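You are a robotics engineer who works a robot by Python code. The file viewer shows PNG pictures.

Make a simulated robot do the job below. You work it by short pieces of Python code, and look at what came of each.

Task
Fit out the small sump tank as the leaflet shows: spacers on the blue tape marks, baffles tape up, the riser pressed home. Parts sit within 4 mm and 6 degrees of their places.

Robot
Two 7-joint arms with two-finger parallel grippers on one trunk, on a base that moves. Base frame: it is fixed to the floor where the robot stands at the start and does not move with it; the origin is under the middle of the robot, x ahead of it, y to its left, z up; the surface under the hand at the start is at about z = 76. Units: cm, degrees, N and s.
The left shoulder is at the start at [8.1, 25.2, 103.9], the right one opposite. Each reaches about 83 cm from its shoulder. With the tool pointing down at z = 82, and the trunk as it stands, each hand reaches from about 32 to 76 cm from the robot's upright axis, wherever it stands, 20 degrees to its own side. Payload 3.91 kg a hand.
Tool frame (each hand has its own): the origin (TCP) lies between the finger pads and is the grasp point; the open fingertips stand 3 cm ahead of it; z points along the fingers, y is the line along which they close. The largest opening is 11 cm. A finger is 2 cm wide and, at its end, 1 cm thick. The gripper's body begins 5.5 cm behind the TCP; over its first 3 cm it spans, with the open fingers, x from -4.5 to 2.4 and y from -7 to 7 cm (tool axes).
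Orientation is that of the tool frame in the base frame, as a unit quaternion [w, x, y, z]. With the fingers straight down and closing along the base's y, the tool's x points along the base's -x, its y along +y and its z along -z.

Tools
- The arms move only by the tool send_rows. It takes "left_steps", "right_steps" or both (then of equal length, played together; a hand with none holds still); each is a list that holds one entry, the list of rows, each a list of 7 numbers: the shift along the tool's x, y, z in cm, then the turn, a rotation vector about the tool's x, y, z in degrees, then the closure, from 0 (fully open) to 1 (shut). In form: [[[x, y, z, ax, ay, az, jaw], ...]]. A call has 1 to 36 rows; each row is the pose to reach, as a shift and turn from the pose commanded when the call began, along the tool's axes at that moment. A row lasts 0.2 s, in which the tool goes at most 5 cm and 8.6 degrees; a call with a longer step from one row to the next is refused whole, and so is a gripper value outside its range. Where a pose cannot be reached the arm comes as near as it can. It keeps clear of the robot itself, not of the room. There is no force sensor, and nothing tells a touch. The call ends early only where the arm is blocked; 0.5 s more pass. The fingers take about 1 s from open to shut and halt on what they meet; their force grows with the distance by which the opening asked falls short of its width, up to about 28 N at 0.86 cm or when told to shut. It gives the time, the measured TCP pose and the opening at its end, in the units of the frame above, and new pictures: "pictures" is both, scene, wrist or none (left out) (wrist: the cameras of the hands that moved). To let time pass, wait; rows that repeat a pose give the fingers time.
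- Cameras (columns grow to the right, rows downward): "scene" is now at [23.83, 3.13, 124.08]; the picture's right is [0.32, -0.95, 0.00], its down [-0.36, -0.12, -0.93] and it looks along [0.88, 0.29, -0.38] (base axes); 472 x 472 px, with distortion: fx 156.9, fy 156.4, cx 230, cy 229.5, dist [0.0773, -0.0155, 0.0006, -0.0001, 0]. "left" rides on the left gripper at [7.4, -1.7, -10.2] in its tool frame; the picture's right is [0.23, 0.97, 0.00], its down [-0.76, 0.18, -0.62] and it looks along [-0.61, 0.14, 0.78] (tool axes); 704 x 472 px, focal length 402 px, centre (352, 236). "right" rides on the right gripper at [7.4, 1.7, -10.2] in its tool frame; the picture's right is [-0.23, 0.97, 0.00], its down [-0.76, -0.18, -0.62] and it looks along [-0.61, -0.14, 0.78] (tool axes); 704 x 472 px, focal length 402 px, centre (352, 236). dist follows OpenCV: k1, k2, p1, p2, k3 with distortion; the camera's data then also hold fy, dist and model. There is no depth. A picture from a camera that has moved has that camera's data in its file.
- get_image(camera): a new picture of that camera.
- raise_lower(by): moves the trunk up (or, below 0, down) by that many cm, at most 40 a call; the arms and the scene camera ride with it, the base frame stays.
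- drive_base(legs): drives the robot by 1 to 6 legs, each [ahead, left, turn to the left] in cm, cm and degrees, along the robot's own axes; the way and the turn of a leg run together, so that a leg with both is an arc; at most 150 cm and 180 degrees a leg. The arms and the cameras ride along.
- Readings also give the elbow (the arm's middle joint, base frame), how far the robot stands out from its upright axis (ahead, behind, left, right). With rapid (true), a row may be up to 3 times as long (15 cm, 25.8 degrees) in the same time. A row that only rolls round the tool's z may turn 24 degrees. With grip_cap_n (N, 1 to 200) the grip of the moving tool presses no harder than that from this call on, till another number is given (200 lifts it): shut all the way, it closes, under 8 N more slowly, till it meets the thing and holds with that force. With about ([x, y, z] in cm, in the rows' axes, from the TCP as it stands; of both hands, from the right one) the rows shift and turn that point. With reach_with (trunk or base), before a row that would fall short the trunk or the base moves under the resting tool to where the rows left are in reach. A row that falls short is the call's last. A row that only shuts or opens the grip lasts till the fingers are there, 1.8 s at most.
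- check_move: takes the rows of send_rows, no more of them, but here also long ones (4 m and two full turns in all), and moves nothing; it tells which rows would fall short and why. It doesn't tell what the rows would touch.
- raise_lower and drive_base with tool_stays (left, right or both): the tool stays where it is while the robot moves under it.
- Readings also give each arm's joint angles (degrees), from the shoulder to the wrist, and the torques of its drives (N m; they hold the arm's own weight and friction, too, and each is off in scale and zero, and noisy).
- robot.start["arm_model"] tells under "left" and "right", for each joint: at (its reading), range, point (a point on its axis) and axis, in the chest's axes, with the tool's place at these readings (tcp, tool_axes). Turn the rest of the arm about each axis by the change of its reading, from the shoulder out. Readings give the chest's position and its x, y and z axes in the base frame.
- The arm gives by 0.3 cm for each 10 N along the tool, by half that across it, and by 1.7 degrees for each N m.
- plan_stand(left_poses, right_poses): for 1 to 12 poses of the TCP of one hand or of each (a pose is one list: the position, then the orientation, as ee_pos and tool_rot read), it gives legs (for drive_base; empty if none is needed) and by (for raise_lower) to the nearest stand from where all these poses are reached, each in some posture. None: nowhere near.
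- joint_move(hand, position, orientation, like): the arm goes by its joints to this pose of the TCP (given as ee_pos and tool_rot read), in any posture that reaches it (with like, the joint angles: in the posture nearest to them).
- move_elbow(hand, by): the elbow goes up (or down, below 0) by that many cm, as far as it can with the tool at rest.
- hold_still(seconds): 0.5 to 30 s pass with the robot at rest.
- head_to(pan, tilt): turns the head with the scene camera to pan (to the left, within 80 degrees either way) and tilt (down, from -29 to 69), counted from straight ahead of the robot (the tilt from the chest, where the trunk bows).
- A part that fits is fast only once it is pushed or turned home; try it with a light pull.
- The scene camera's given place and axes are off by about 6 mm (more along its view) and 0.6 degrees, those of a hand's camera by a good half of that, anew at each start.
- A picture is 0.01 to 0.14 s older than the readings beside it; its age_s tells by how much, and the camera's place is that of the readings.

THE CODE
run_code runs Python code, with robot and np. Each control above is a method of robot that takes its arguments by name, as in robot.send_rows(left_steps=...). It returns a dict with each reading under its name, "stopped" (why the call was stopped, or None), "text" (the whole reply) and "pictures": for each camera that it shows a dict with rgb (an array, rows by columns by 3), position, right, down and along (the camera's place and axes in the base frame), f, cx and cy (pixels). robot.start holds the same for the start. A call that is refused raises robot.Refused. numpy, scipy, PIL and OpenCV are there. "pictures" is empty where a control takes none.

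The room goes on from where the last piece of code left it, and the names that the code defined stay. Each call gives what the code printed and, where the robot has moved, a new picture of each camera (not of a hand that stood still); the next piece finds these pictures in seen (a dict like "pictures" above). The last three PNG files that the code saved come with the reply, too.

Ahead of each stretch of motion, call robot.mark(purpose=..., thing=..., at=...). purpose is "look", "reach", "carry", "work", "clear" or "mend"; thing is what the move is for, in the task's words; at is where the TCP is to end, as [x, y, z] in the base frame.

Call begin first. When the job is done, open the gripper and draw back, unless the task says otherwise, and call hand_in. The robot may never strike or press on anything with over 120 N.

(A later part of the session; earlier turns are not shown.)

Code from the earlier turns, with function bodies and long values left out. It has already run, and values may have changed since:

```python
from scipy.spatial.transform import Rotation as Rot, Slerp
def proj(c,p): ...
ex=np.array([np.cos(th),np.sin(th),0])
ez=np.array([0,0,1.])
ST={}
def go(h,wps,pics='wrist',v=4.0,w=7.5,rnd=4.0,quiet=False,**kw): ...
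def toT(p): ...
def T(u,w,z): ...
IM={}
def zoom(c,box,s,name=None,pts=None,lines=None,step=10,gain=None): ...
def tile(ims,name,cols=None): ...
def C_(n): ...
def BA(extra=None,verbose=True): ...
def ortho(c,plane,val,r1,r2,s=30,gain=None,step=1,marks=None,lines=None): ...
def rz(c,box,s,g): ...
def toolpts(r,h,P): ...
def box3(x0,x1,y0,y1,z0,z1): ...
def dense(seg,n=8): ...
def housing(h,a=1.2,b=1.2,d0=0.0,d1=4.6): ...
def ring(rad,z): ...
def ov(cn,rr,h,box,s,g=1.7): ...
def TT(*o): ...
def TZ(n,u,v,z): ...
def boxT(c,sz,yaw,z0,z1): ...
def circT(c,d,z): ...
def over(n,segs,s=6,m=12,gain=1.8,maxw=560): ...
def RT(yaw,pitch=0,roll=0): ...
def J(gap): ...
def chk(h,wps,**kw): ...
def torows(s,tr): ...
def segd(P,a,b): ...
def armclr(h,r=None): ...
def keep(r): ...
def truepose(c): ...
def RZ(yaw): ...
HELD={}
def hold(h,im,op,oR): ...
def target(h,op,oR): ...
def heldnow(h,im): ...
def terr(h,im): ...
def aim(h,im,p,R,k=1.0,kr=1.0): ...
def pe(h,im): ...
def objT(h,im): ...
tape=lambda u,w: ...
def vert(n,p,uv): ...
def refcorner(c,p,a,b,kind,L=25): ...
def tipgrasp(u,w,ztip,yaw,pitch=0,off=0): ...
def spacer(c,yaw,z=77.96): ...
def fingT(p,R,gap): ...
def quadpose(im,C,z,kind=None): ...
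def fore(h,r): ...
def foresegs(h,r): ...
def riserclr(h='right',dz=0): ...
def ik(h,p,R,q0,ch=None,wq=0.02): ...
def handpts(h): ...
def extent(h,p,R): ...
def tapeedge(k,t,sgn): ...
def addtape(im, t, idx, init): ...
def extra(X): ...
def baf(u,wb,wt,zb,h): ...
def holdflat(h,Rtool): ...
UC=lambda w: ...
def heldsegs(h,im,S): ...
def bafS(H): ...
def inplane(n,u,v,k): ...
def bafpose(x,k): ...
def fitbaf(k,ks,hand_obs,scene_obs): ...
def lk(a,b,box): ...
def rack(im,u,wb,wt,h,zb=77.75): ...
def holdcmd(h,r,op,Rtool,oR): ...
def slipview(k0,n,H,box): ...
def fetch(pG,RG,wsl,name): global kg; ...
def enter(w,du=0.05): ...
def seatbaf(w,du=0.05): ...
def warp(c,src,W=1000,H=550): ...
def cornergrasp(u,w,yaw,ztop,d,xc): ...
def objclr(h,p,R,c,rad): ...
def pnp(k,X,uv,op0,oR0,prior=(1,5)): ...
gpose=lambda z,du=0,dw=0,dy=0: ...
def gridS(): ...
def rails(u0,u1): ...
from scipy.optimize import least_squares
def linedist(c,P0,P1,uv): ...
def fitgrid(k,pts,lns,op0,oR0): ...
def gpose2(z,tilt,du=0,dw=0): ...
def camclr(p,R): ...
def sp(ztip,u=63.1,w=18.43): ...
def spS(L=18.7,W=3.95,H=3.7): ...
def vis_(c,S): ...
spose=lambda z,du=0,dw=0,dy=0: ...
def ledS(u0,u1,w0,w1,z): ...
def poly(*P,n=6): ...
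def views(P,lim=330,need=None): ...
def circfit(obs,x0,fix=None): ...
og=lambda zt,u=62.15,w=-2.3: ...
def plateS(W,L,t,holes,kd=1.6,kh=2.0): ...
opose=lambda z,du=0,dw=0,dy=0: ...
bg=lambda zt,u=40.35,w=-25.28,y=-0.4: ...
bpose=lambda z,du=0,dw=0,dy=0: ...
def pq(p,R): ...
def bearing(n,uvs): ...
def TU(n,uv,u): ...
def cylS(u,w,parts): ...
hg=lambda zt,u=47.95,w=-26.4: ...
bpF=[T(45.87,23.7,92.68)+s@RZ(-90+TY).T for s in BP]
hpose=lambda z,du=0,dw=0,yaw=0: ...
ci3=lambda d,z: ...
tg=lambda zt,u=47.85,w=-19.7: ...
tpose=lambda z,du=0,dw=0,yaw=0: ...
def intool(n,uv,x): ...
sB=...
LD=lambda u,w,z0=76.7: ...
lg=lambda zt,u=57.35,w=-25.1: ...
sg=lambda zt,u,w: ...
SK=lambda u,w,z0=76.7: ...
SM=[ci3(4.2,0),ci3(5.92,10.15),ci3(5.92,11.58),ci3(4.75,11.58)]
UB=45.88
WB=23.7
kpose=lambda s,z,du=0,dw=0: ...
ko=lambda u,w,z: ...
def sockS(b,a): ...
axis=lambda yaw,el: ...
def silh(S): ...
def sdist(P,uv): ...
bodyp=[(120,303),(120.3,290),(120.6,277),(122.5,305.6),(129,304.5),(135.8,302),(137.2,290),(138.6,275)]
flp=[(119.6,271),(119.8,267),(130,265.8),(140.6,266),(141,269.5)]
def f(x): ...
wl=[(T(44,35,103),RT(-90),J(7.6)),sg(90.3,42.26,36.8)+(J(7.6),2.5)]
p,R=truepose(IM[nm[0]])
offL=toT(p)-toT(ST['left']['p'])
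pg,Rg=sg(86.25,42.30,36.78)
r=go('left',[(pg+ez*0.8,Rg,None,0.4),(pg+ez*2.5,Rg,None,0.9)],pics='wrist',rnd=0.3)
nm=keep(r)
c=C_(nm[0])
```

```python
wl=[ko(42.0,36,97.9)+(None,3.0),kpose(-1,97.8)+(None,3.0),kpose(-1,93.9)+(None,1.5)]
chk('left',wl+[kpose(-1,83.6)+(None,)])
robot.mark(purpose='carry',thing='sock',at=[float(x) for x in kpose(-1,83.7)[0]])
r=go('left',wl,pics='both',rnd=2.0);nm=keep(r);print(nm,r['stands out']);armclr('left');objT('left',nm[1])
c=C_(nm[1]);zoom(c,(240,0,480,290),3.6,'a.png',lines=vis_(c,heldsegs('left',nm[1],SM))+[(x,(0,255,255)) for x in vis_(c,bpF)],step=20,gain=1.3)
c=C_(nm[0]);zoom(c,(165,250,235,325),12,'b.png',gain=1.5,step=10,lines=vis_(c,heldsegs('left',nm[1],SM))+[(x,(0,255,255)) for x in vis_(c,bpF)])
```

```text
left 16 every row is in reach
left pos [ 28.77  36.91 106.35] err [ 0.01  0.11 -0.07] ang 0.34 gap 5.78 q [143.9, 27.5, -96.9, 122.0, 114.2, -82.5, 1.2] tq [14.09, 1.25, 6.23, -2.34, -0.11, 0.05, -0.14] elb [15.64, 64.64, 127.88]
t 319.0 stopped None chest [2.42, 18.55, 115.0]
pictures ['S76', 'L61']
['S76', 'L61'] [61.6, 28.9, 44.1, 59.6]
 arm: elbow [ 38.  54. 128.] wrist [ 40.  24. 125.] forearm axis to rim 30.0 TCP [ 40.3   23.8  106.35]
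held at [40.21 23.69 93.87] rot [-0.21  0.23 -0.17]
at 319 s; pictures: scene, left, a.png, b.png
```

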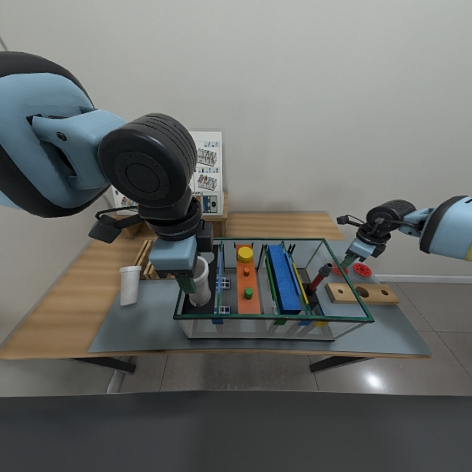

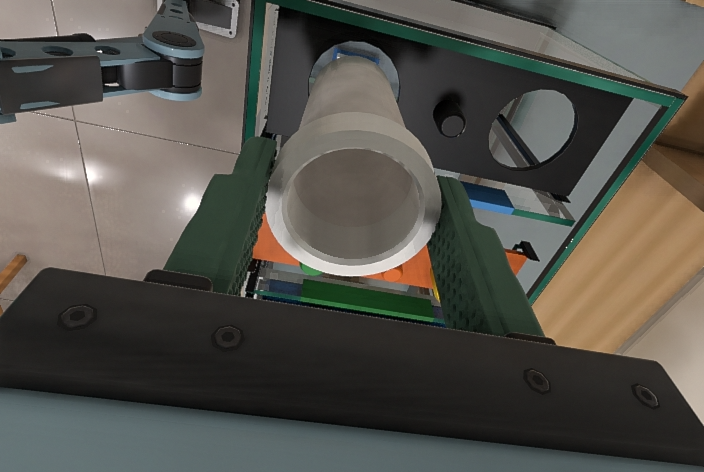

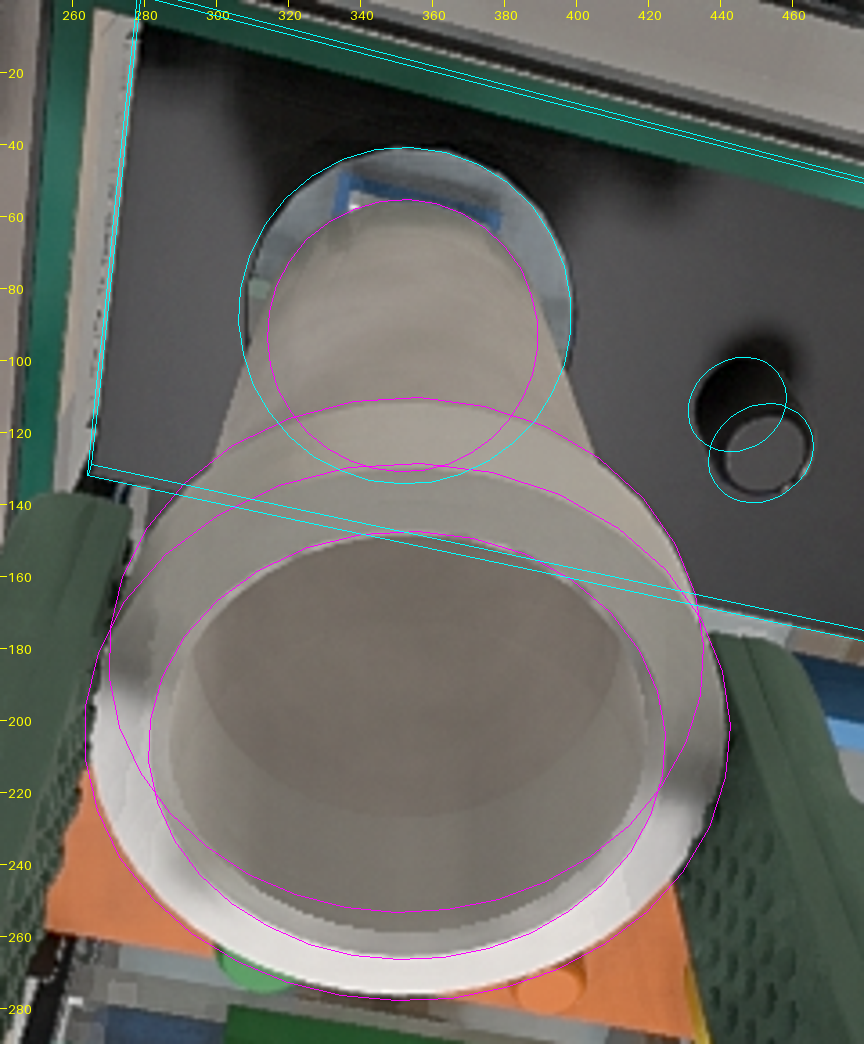

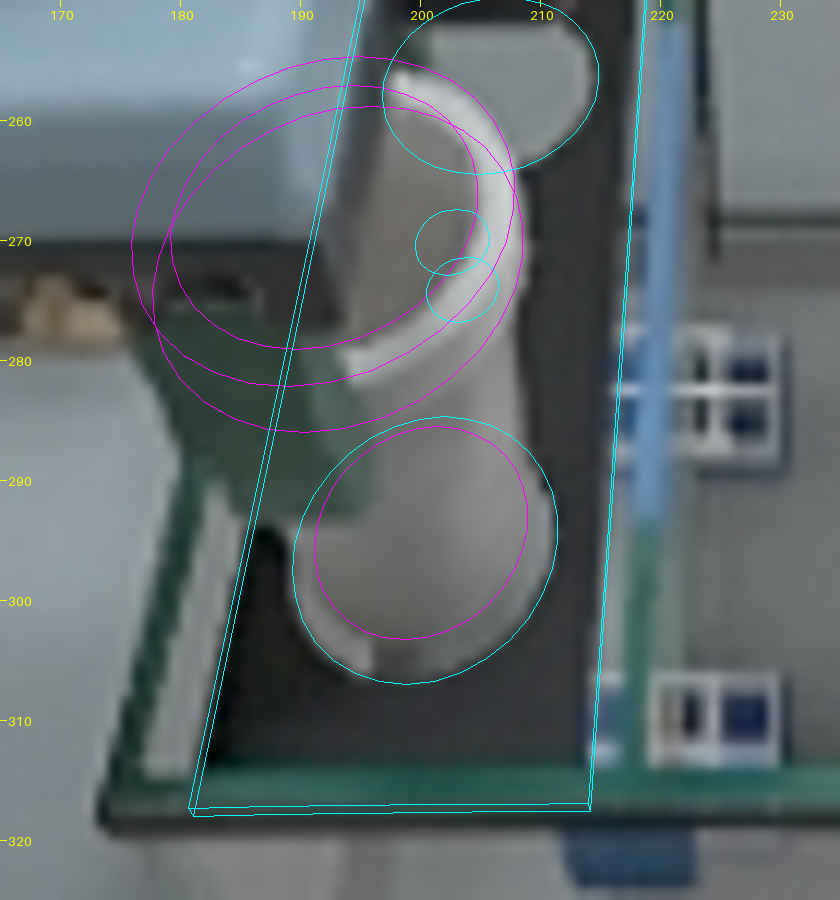

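```python
r=go('left',[kpose(-1,92.5,0.06)+(None,0.8),kpose(-1,85.5,0.06)+(None,1.6),kpose(-1,83.82,0.06)+(None,0.7)],pics='both',rnd=0.5);nm=keep(r);print(nm);objT('left',nm[1])
c=C_(nm[1]);zoom(c,(180,30,540,320),2.8,'a.png',lines=vis_(c,heldsegs('left',nm[1],SM))+[(x,(0,255,255)) for x in vis_(c,bpF)],step=20,gain=1.3)
```

```text
left pos [28.97 36.88 96.36] err [0.15 0.06 0.02] ang 0.28 gap 5.78 q [135.6, 25.7, -106.4, 125.6, 99.9, -73.7, 5.8] tq [13.34, 0.52, 5.32, -0.73, -0.38, 0.09, -0.12] elb [17.97, 64.66, 123.35]
t 321.3 stopped None chest [2.47, 18.51, 114.91]
pictures ['S77', 'L62']
['S77', 'L62']
held at [40.35 23.81 83.88] rot [-0.26  0.1  -0.02]
at 321 s; pictures: scene, left, a.png
```

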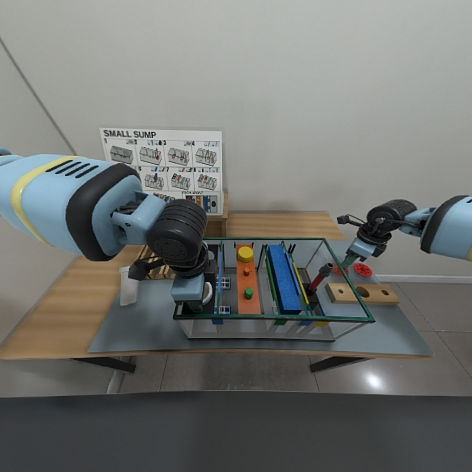

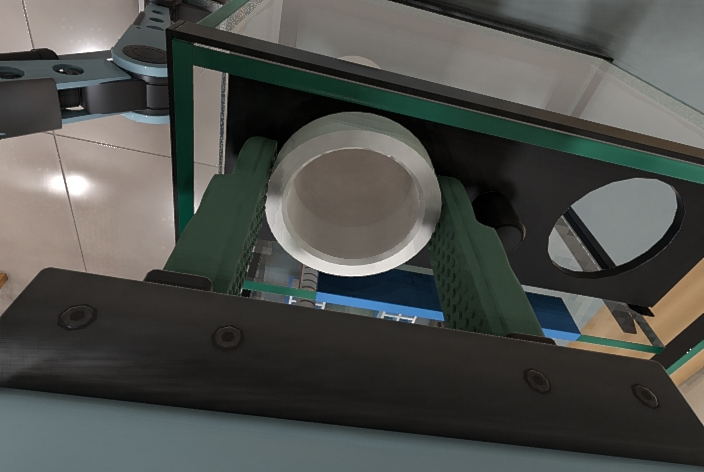

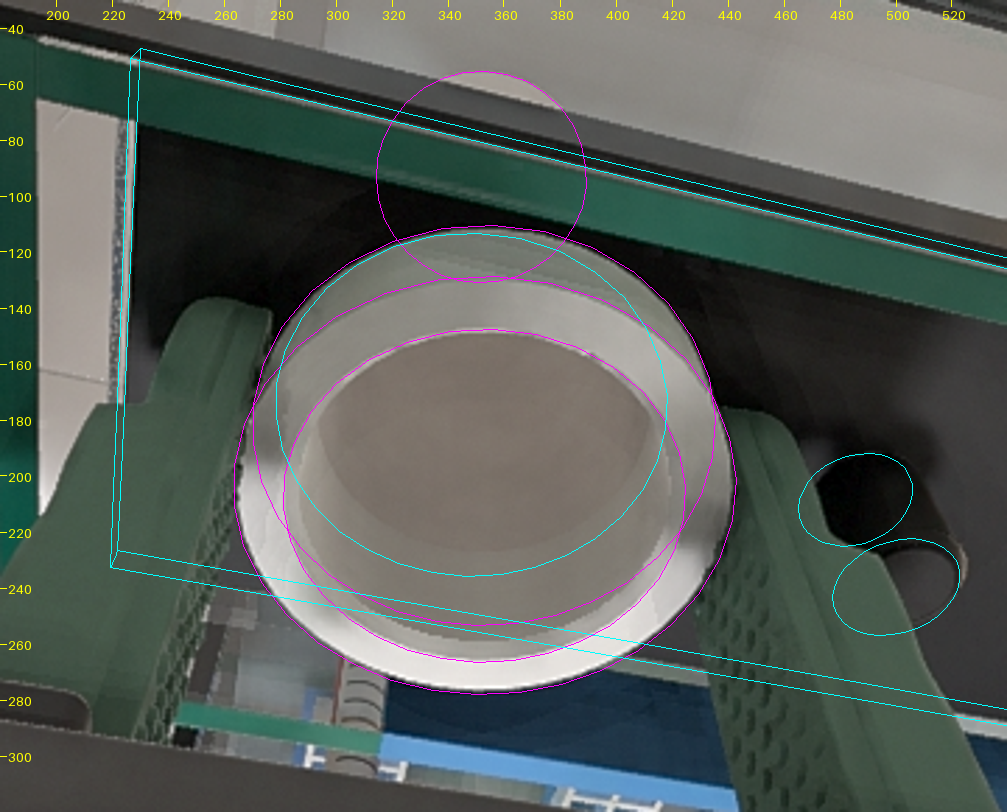

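```python
p,R=ST['left']['p'].copy(),ST['left']['R'].copy()
robot.mark(purpose='clear',thing='sock',at=[float(x) for x in p+ez*7])
r=go('left',[(p,R,J(6.6))],pics='both');nm=keep(r);print(nm)
c=C_(nm[1]);zoom(c,(180,30,540,320),2.8,'a.png',lines=vis_(c,SK(40.3,23.75,93.12-10.15)),step=20,gain=1.3)
aA=axis(8.1,31.0);bA=T(44.13,48.58,76.7+2.15*np.cos(np.radians(31)));FA=bA+10.86*aA;print(toT(FA))
def fg(back,pit,F=None,yaw=8.1):
    R=RT(yaw,-pit);F=FA if F is None else F
    return F+R[:,2]*(1.35-3-back),R
for pit in (45,40,35):
    print(pit);extent('left',*fg(0,pit))
    wl=[(p+ez*7,R,None,2.5),(T(47,38,103),RT(-45,-10),J(7.8)),(fg(7,pit)[0]+ez*2,fg(7,pit)[1],J(7.8)),fg(4.5,pit)+(J(7.8),2)]
    chk('left',wl+[fg(0,pit)+(None,)])
```

```text
left pos [28.97 36.87 96.36] err [0.15 0.05 0.02] ang 0.11 gap 6.58 q [135.6, 25.7, -106.4, 125.6, 99.8, -73.7, 5.9] tq [13.64, 0.42, 5.36, -0.29, -0.1, 0.09, -0.12] elb [17.81, 64.65, 123.37]
t 321.9 stopped None chest [2.47, 18.51, 114.91]
pictures ['S78', 'L63']
['S78', 'L63']
[53.35 49.89 84.14]
45
 hand spans [55.24 44.62 86.01] [ 65.23  57.05 100.52]
left 21 every row is in reach
40
 hand spans [54.02 44.54 86.72] [ 64.72  56.97 100.64]
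left 20 every row is in reach
35
 hand spans [52.74 44.45 87.41] [ 64.12  56.87 100.81]
left 20 every row is in reach
at 322 s; pictures: scene, left, a.png
```

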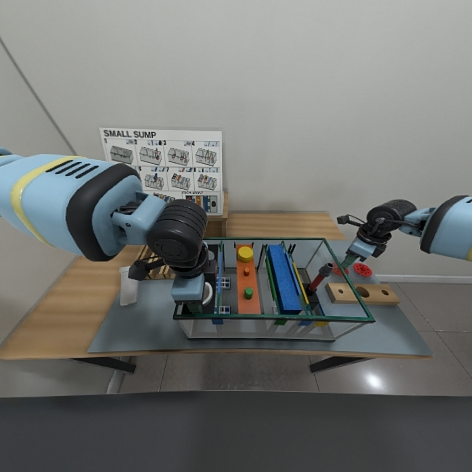

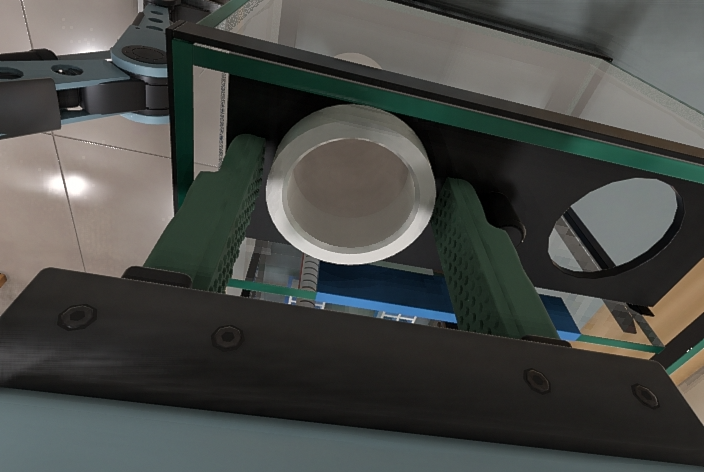

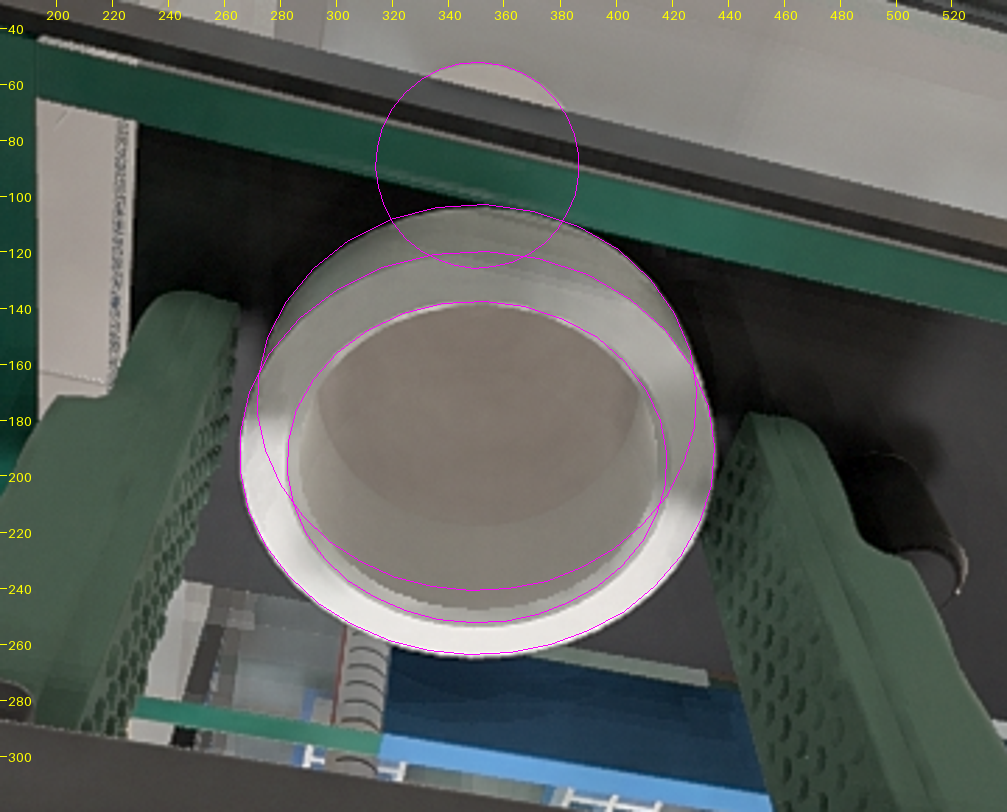

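```python
PIT=42
wl=[(p+ez*7,R,None,2.5),(T(47,38,103),RT(-45,-10),J(7.8)),(fg(7,PIT)[0]+ez*2,fg(7,PIT)[1],J(7.8)),fg(5.0,PIT)+(J(7.8),2)]
robot.mark(purpose='mend',thing='sock',at=[float(x) for x in fg(0,PIT)[0]])
r=go('left',wl,pics='both',rnd=3);nm=keep(r);print(nm,r['stands out']);armclr('left')
c=C_(nm[1]);zoom(c,(200,0,520,320),3,'a.png',lines=vis_(c,sockS(bA,aA)),step=20,gain=1.2)
p,R=truepose(IM[nm[1]]);offL=toT(p)-toT(ST['left']['p']);print('offset L',offL)
```

```text
left pos [35.34 68.39 89.04] err [ 0.12  0.22 -0.04] ang 0.35 gap 7.79 q [118.2, 27.7, -124.1, 43.8, 129.4, -108.9, 18.1] tq [19.55, 0.75, 3.6, -2.31, 0.07, -0.73, -0.19] elb [18.09, 66.34, 113.14]
t 326.3 stopped None chest [2.48, 18.65, 114.74]
pictures ['S79', 'L64']
['S79', 'L64'] [71.7, 29.0, 45.9, 59.7]
 arm: elbow [ 41.  55. 113.] wrist [ 71.  52. 103.] forearm axis to rim 28.3 TCP [57.95 50.68 89.04]
offset L [-0.05  0.12  0.08]
at 326 s; pictures: scene, left, a.png
```

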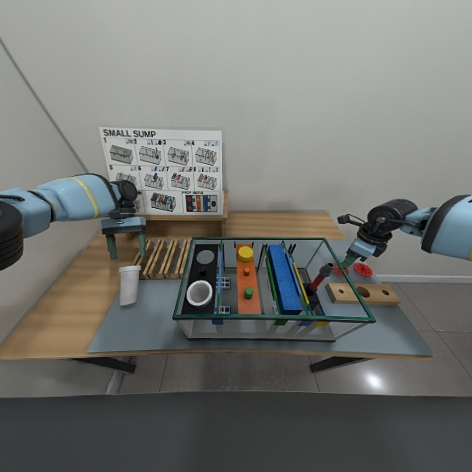

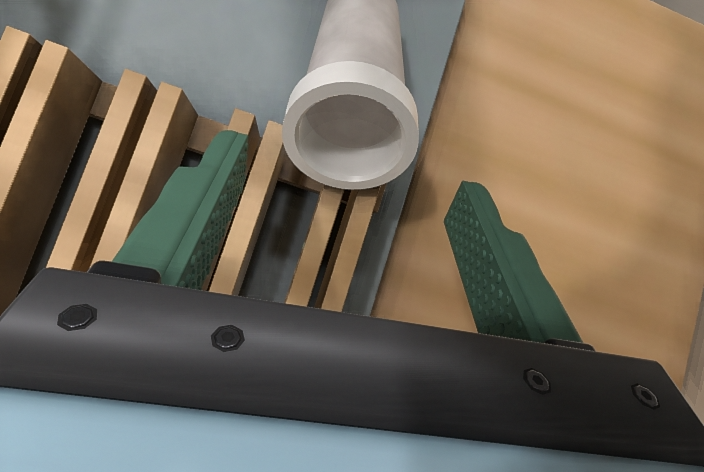

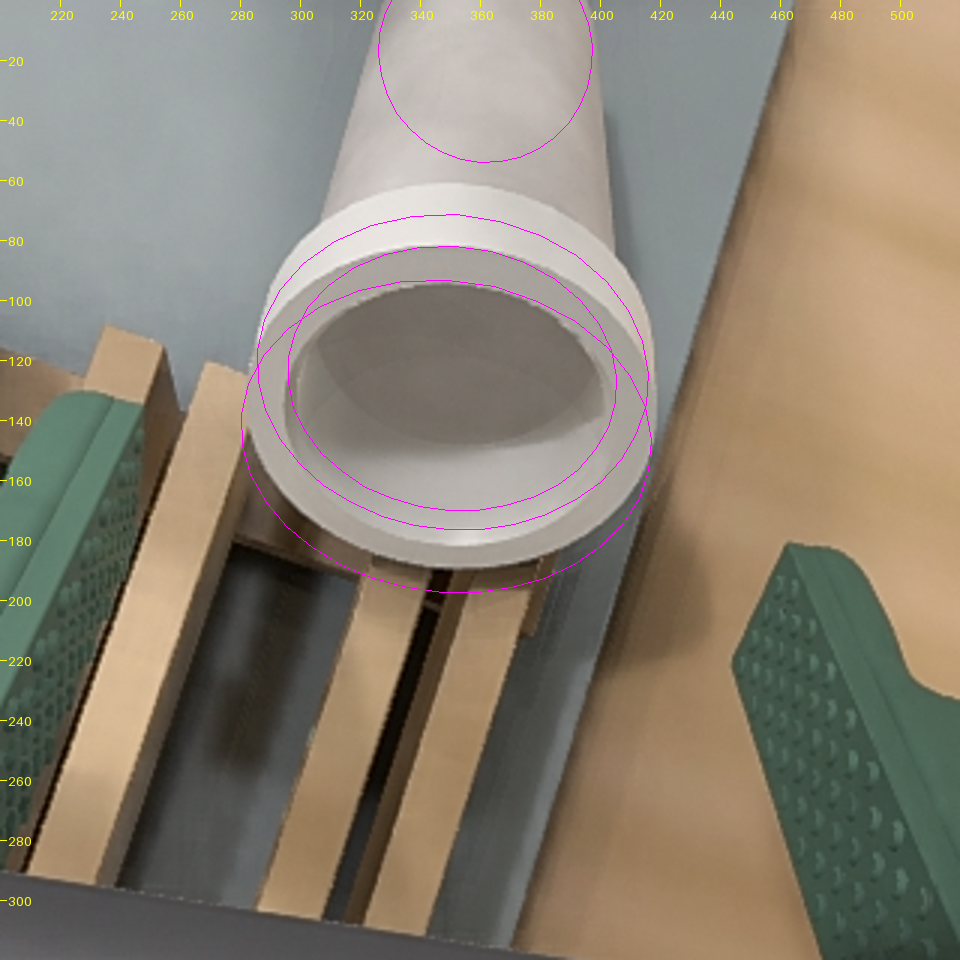

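```python
from scipy.spatial import ConvexHull
def hull(c,P):
    q=proj(c,P);return q[ConvexHull(q).vertices]
cL=C_('L64');cS=C_('S79')
def sockS2(F,a,n=73):
    e1=np.cross(a,[0,0,1.]);e1/=np.linalg.norm(e1);e2=np.cross(a,e1)
    return [np.array([F+a*(z-10.86)+d/2*(np.cos(t)*e1+np.sin(t)*e2) for t in np.linspace(0,2*np.pi,n)]) for d,z in((4.25,0),(5.0,10.15),(5.9,10.15),(5.9,11.58))]
top=[(282,135),(349,81.5),(418,141),(352,189.3),(300,169.5),(400,171)];low=[(350,60.5),(306,74),(404,83)];bod=[(327,0),(307,70),(397,0),(404,78)]
def f(x):
    S=sockS2(T(*x[:3]),axis(x[3],x[4]))
    res=[sdist(hull(cL,S[3][:-1]),np.array(p))/0.7 for p in top]+[sdist(hull(cL,S[2][:-1]),np.array(p))/0.7 for p in low]
    Hb=hull(cL,np.concatenate(S[:2]));res+=[sdist(Hb,np.array(p))/1.5 for p in bod]
    H0=hull(C_('S75'),np.concatenate(S[:2]));H1=hull(C_('S75'),np.concatenate(S[2:]))
    res+=[sdist(H0,np.array(p))/1.2 for p in bodyp]+[sdist(H1,np.array(p))/1.2 for p in flp]
    res.append((S[0][:,2].min()-76.7)/0.15)
    return res
s=least_squares(f,[53.35,49.9,84.14,8,31]);print(s.x.round(2),s.fun.round(1))
FA=T(*s.x[:3]);aA=axis(s.x[3],s.x[4]);YA=s.x[3]
zoom(cL,(200,0,520,320),3,'a.png',lines=vis_(cL,sockS2(FA,aA)),step=20,gain=1.2)
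print('rack ridge tops',[TZ('L64',*uv,81.0).round(1) for uv in((235,108),(268,121),(360,190))],'tips',[toT(x).round(1) for s_ in fingT(*fg(0,PIT,FA,YA),7.4) for x in s_[:4]])
```

```text
[52.92 49.78 84.21  8.47 30.96] [-0.7 -0.   0.1  1.5  0.3 -2.3 -0.4 -0.1  0.8  0.2  0.3  0.9  0.5 -0.4 -0.3 -0.3 -1.1 -1.  -0.5 -0.1 -0.  -0.8  0.7  0.5  0.   0.3  0.7]
rack ridge tops [array([52.7, 44. , 81. ]), array([52.8, 45.8, 81. ]), array([54.6, 51.4, 81. ])] tips [array([53.3, 46.1, 82.5]), array([51.8, 45.9, 83.9]), array([52. , 44.9, 83.9]), array([53.4, 45.1, 82.5]), array([52.2, 53.4, 82.5]), array([50.7, 53.2, 83.9]), array([50.6, 54.2, 83.9]), array([52.1, 54.4, 82.5])]
at 326 s; pictures: a.png
```

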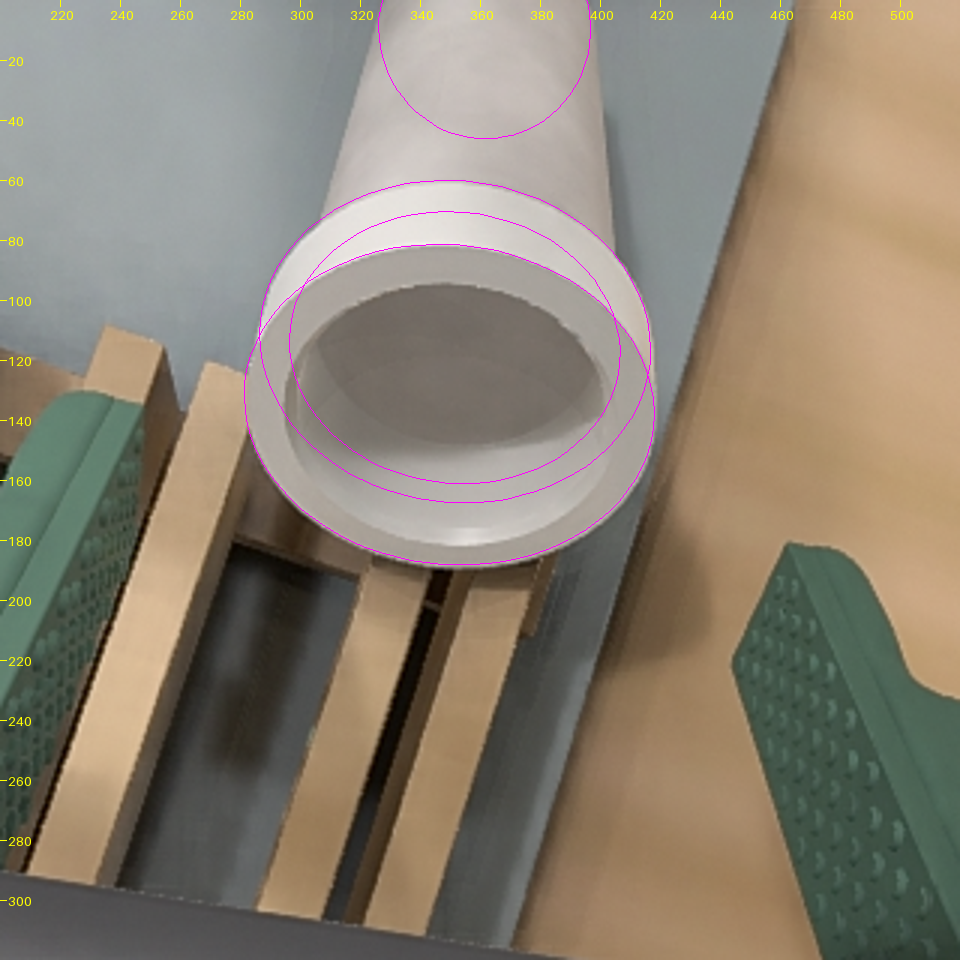

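```python
Fc=FA-T(*(offL*0.8))
pg,Rg=fg(-0.1,PIT,Fc,YA)
r=go('left',[(pg,Rg,J(7.2))],pics=None,v=1.3)
r=go('left',[(pg,Rg,J(4.5))],pics='both');nm=keep(r);print(nm)
c=C_(nm[1]);zoom(c,(200,0,520,320),3,'a.png',lines=vis_(c,sockS2(FA,aA)),step=20,gain=1.2)
```

```text
left pos [32.05 66.22 85.32] err [0.09 0.06 0.02] ang 0.28 gap 7.2 q [117.4, 34.2, -123.6, 58.8, 128.0, -100.7, 24.9] tq [18.91, 0.12, 4.62, -1.7, 0.43, -0.67, -0.2] elb [15.44, 68.95, 112.53]
t 327.9 stopped None chest [2.47, 18.65, 114.74]
left pos [32.06 66.21 85.32] err [0.1  0.05 0.02] ang 0.28 gap 5.73 q [117.4, 34.2, -123.6, 58.8, 128.0, -100.7, 24.9] tq [18.92, 0.57, 4.57, -1.41, 0.36, -0.61, -0.16] elb [15.44, 68.95, 112.53]
t 328.5 stopped None chest [2.47, 18.65, 114.74]
pictures ['S80', 'L65']
['S80', 'L65']
at 329 s; pictures: scene, left, a.png
```

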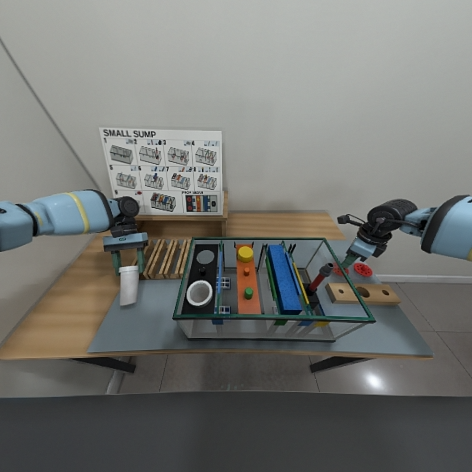

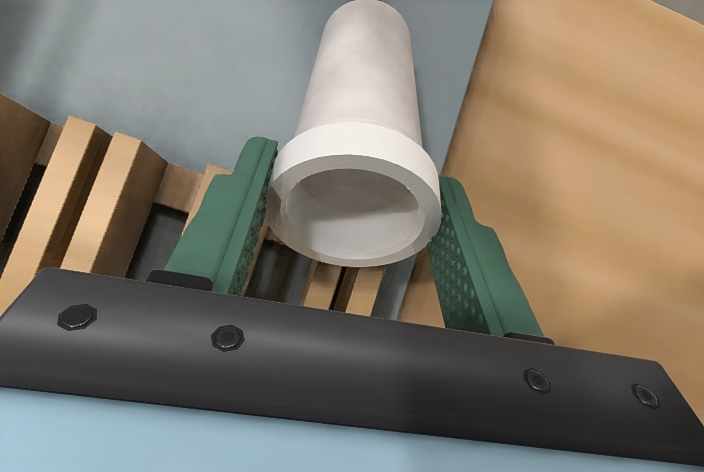

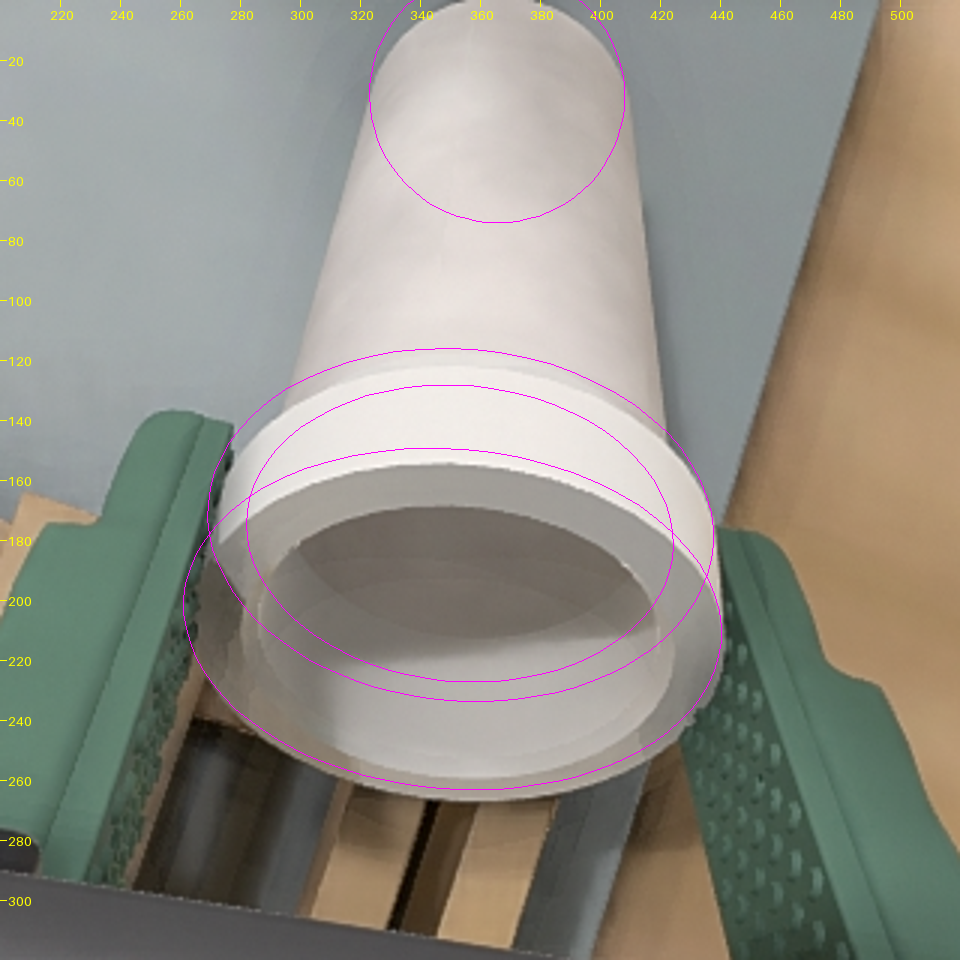

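```python
def sockR(yaw,el):
    a=axis(yaw,el);e2=axis(yaw+90,0);return np.c_[np.cross(e2,a),e2,a]
oR=sockR(YA,30.96);Fn=FA+0.15*ex-0.1*ez
hold('left','L65',Fn,oR)
SM2=[ci3(4.2,-10.86),ci3(5.9,-0.71),ci3(5.9,0.72),ci3(4.75,0.72)]
hp,hR=HELD['left'];F0=pg+Rg@hp;oR0=Rg@hR
Ry=lambda d:Rot.from_rotvec(-axis(YA+90,0)*np.radians(d)).as_matrix()
print((Ry(10)@oR0)[:,2]@ez)
wl=[target('left',F0+ez*0.8,Ry(1)@oR0)+(None,0.4),target('left',F0+ez*3.5-ex*0.8,Ry(10)@oR0)+(None,0.9)]
r=go('left',wl,pics='both',rnd=0.3,w=3.5);nm=keep(r);print(nm)
c=C_(nm[1]);zoom(c,(200,0,520,320),3,'a.png',lines=vis_(c,heldsegs('left',nm[1],SM2)),step=20,gain=1.2)
c=C_(nm[0]);zoom(c,(95,230,165,320),9,'b.png',lines=vis_(c,heldsegs('left',nm[1],SM2)),gain=1.2)
```

```text
in hand [-0.09 -0.09  1.59]
0.6580465228410869
left pos [30.99 65.83 88.79] err [-0.02  0.08 -0.16] ang 0.37 gap 5.73 q [126.4, 42.5, -124.1, 76.6, 123.4, -92.1, 33.1] tq [17.68, -0.61, 5.97, -1.3, 0.48, -0.59, -0.16] elb [11.3, 71.52, 116.75]
t 330.2 stopped None chest [2.38, 18.65, 114.97]
pictures ['S81', 'L66']
['S81', 'L66']
at 330 s; pictures: scene, left, a.png, b.png
```

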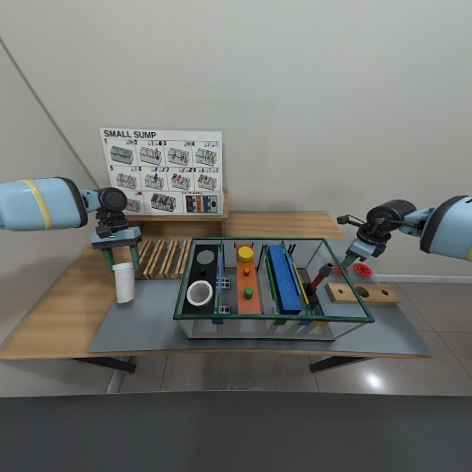

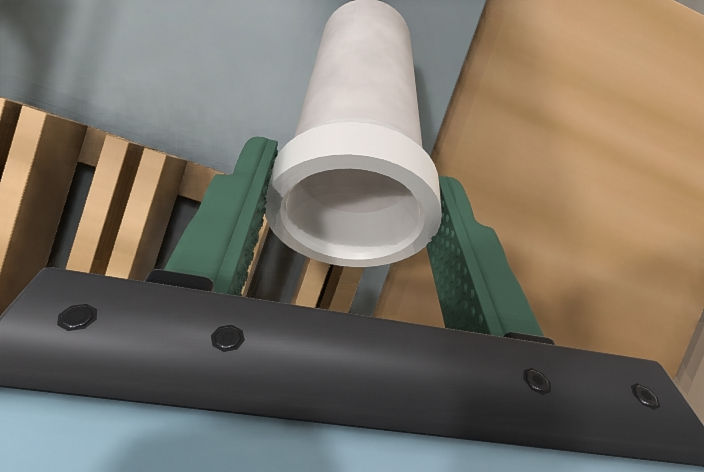

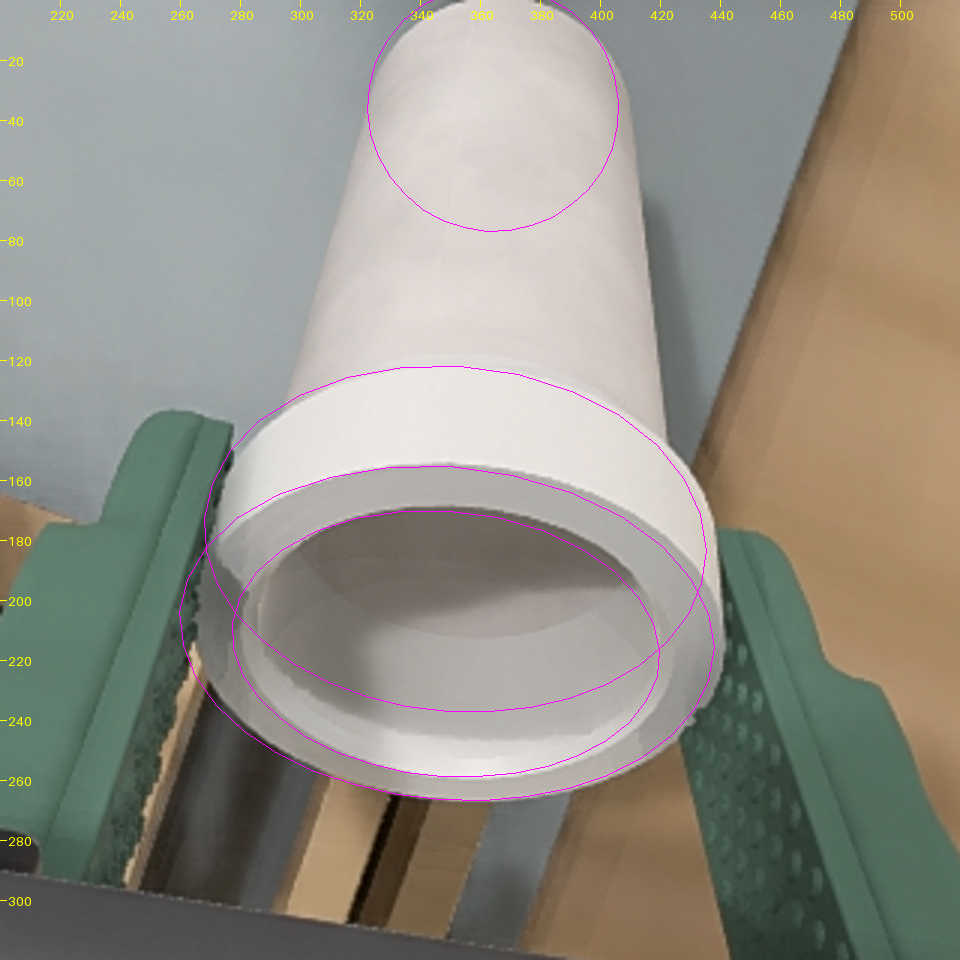

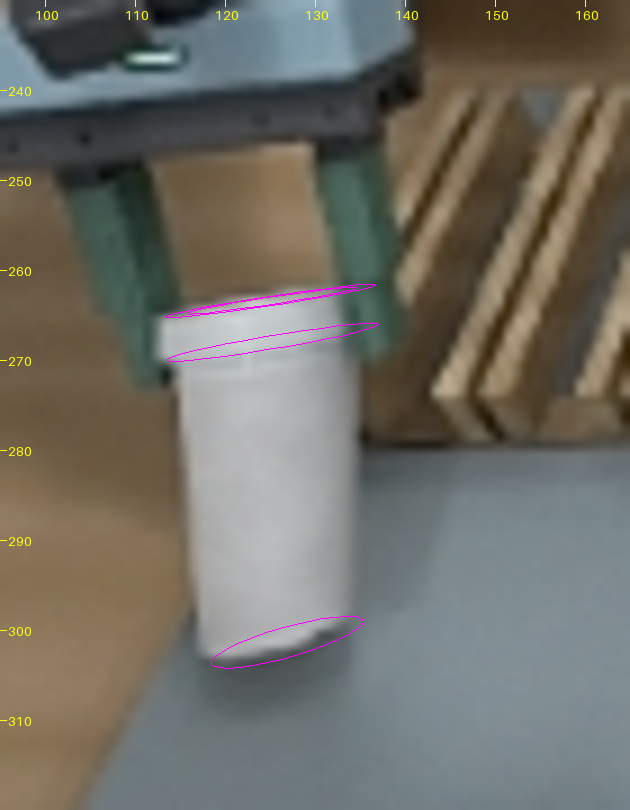

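```python
HELD['left']=(np.array([-0.09,0.02,1.59]),HELD['left'][1])
k2=lambda zb,du=0,dw=0:target('left',T(UB+5.63+0.05+du,WB+0.03+dw,zb+10.86),sockR(-90,90))
wl=[target('left',T(50,48,97),sockR(-10,70))+(None,2.5),target('left',T(49.5,40,109),sockR(-55,90))+(None,3),k2(97.8)+(None,3),k2(93.9)+(None,1.5)]
chk('left',wl+[k2(83.9)+(None,)]);extent('left',*k2(83.9))
print([toT(x).round(2) for s_ in fingT(*k2(84.1),5.75) for x in s_[:4]])
robot.mark(purpose='carry',thing='sock',at=[float(x) for x in k2(84.1)[0]])
r=go('left',wl,pics='both',rnd=2.5,w=6);nm=keep(r);print(nm,r['stands out']);armclr('left');objT('left',nm[1])
c=C_(nm[1]);zoom(c,(240,0,480,290),3.4,'a.png',lines=vis_(c,heldsegs('left',nm[1],SM2))+[(x,(0,255,255)) for x in vis_(c,bpF)],step=20,gain=1.3)
c=C_(nm[0]);zoom(c,(170,205,235,285),11,'b.png',gain=1.5,step=10,lines=vis_(c,heldsegs('left',nm[1],SM2))+[(x,(0,255,255)) for x in vis_(c,bpF)])
```

```text
left 22 every row is in reach
 hand spans [ 45.74  21.56 100.82] [ 57.35  37.25 107.61]
[array([48.66, 22.46, 93.87]), array([48.67, 24.37, 93.29]), array([47.67, 24.37, 93.29]), array([47.66, 22.46, 93.87]), array([54.41, 22.44, 93.87]), array([54.42, 24.36, 93.29]), array([55.42, 24.36, 93.29]), array([55.41, 22.44, 93.87])]
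left pos [ 39.08  41.54 106.08] err [ 0.02  0.06 -0.18] ang 0.25 gap 4.48 q [137.4, 33.5, -98.9, 104.9, 113.7, -72.6, -21.4] tq [15.89, -0.01, 6.96, -1.26, 0.01, 0.34, -0.12] elb [14.59, 67.7, 124.18]
t 335.4 stopped None chest [2.39, 18.5, 114.93]
pictures ['S82', 'L67']
['S82', 'L67'] [61.6, 28.9, 47.7, 59.6]
 arm: elbow [ 38.  58. 124.] wrist [ 52.  30. 124.] forearm axis to rim 28.6 TCP [ 51.59  24.33 106.08]
held at [ 51.7   23.56 104.84] rot [  0.    -0.2  -89.91]
at 335 s; pictures: scene, left, a.png, b.png
```

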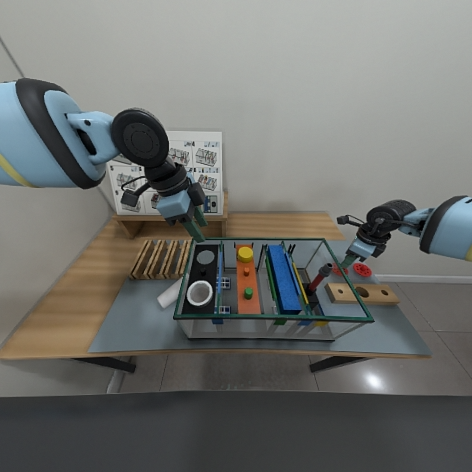

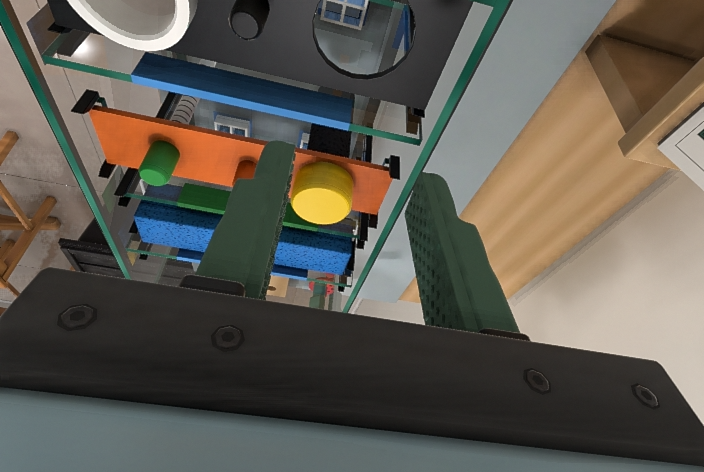

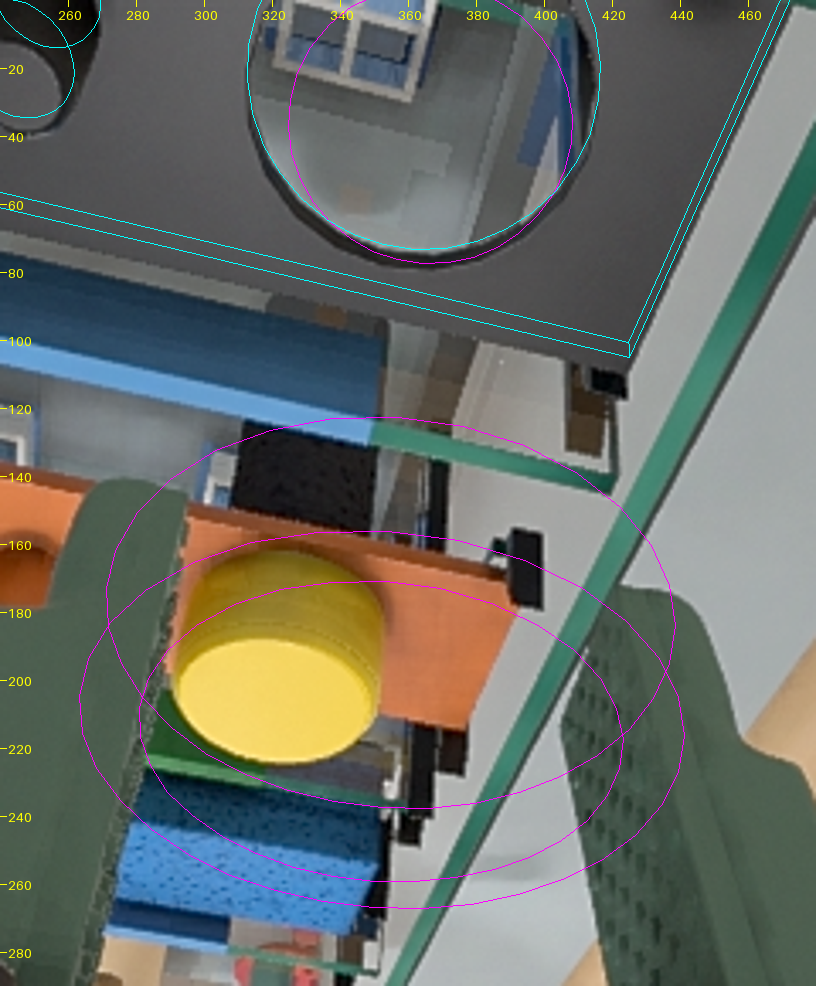

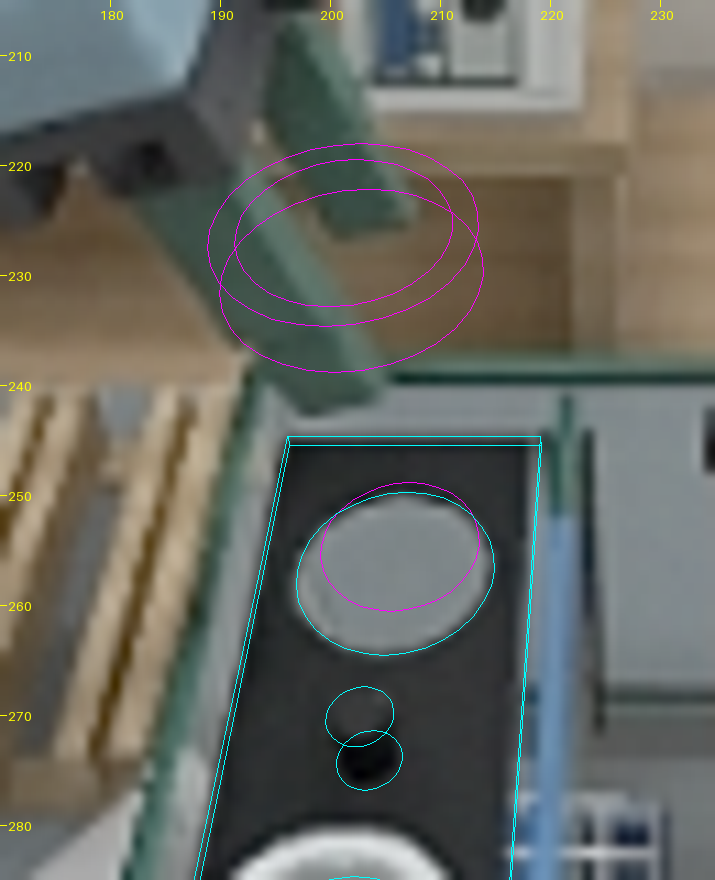

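```python
n0=keep(robot.get_image(camera='scene'));print(n0)
tile([zoom(C_(n),(130,235,235,335),7,step=10,gain=1.2) for n in ('S81',n0[0])],'a.png')
print(np.abs(IM[n0[0]]['rgb'][270:315,150:190].astype(float)-IM['S82']['rgb'][270:315,150:190]).mean())
zoom(C_(n0[0]),(150,268,195,315),20,'b.png',gain=1.2,step=5)
```

```text
pictures ['S83']
['S83']
0.7792592592592592
at 335 s; pictures: a.png, b.png
```

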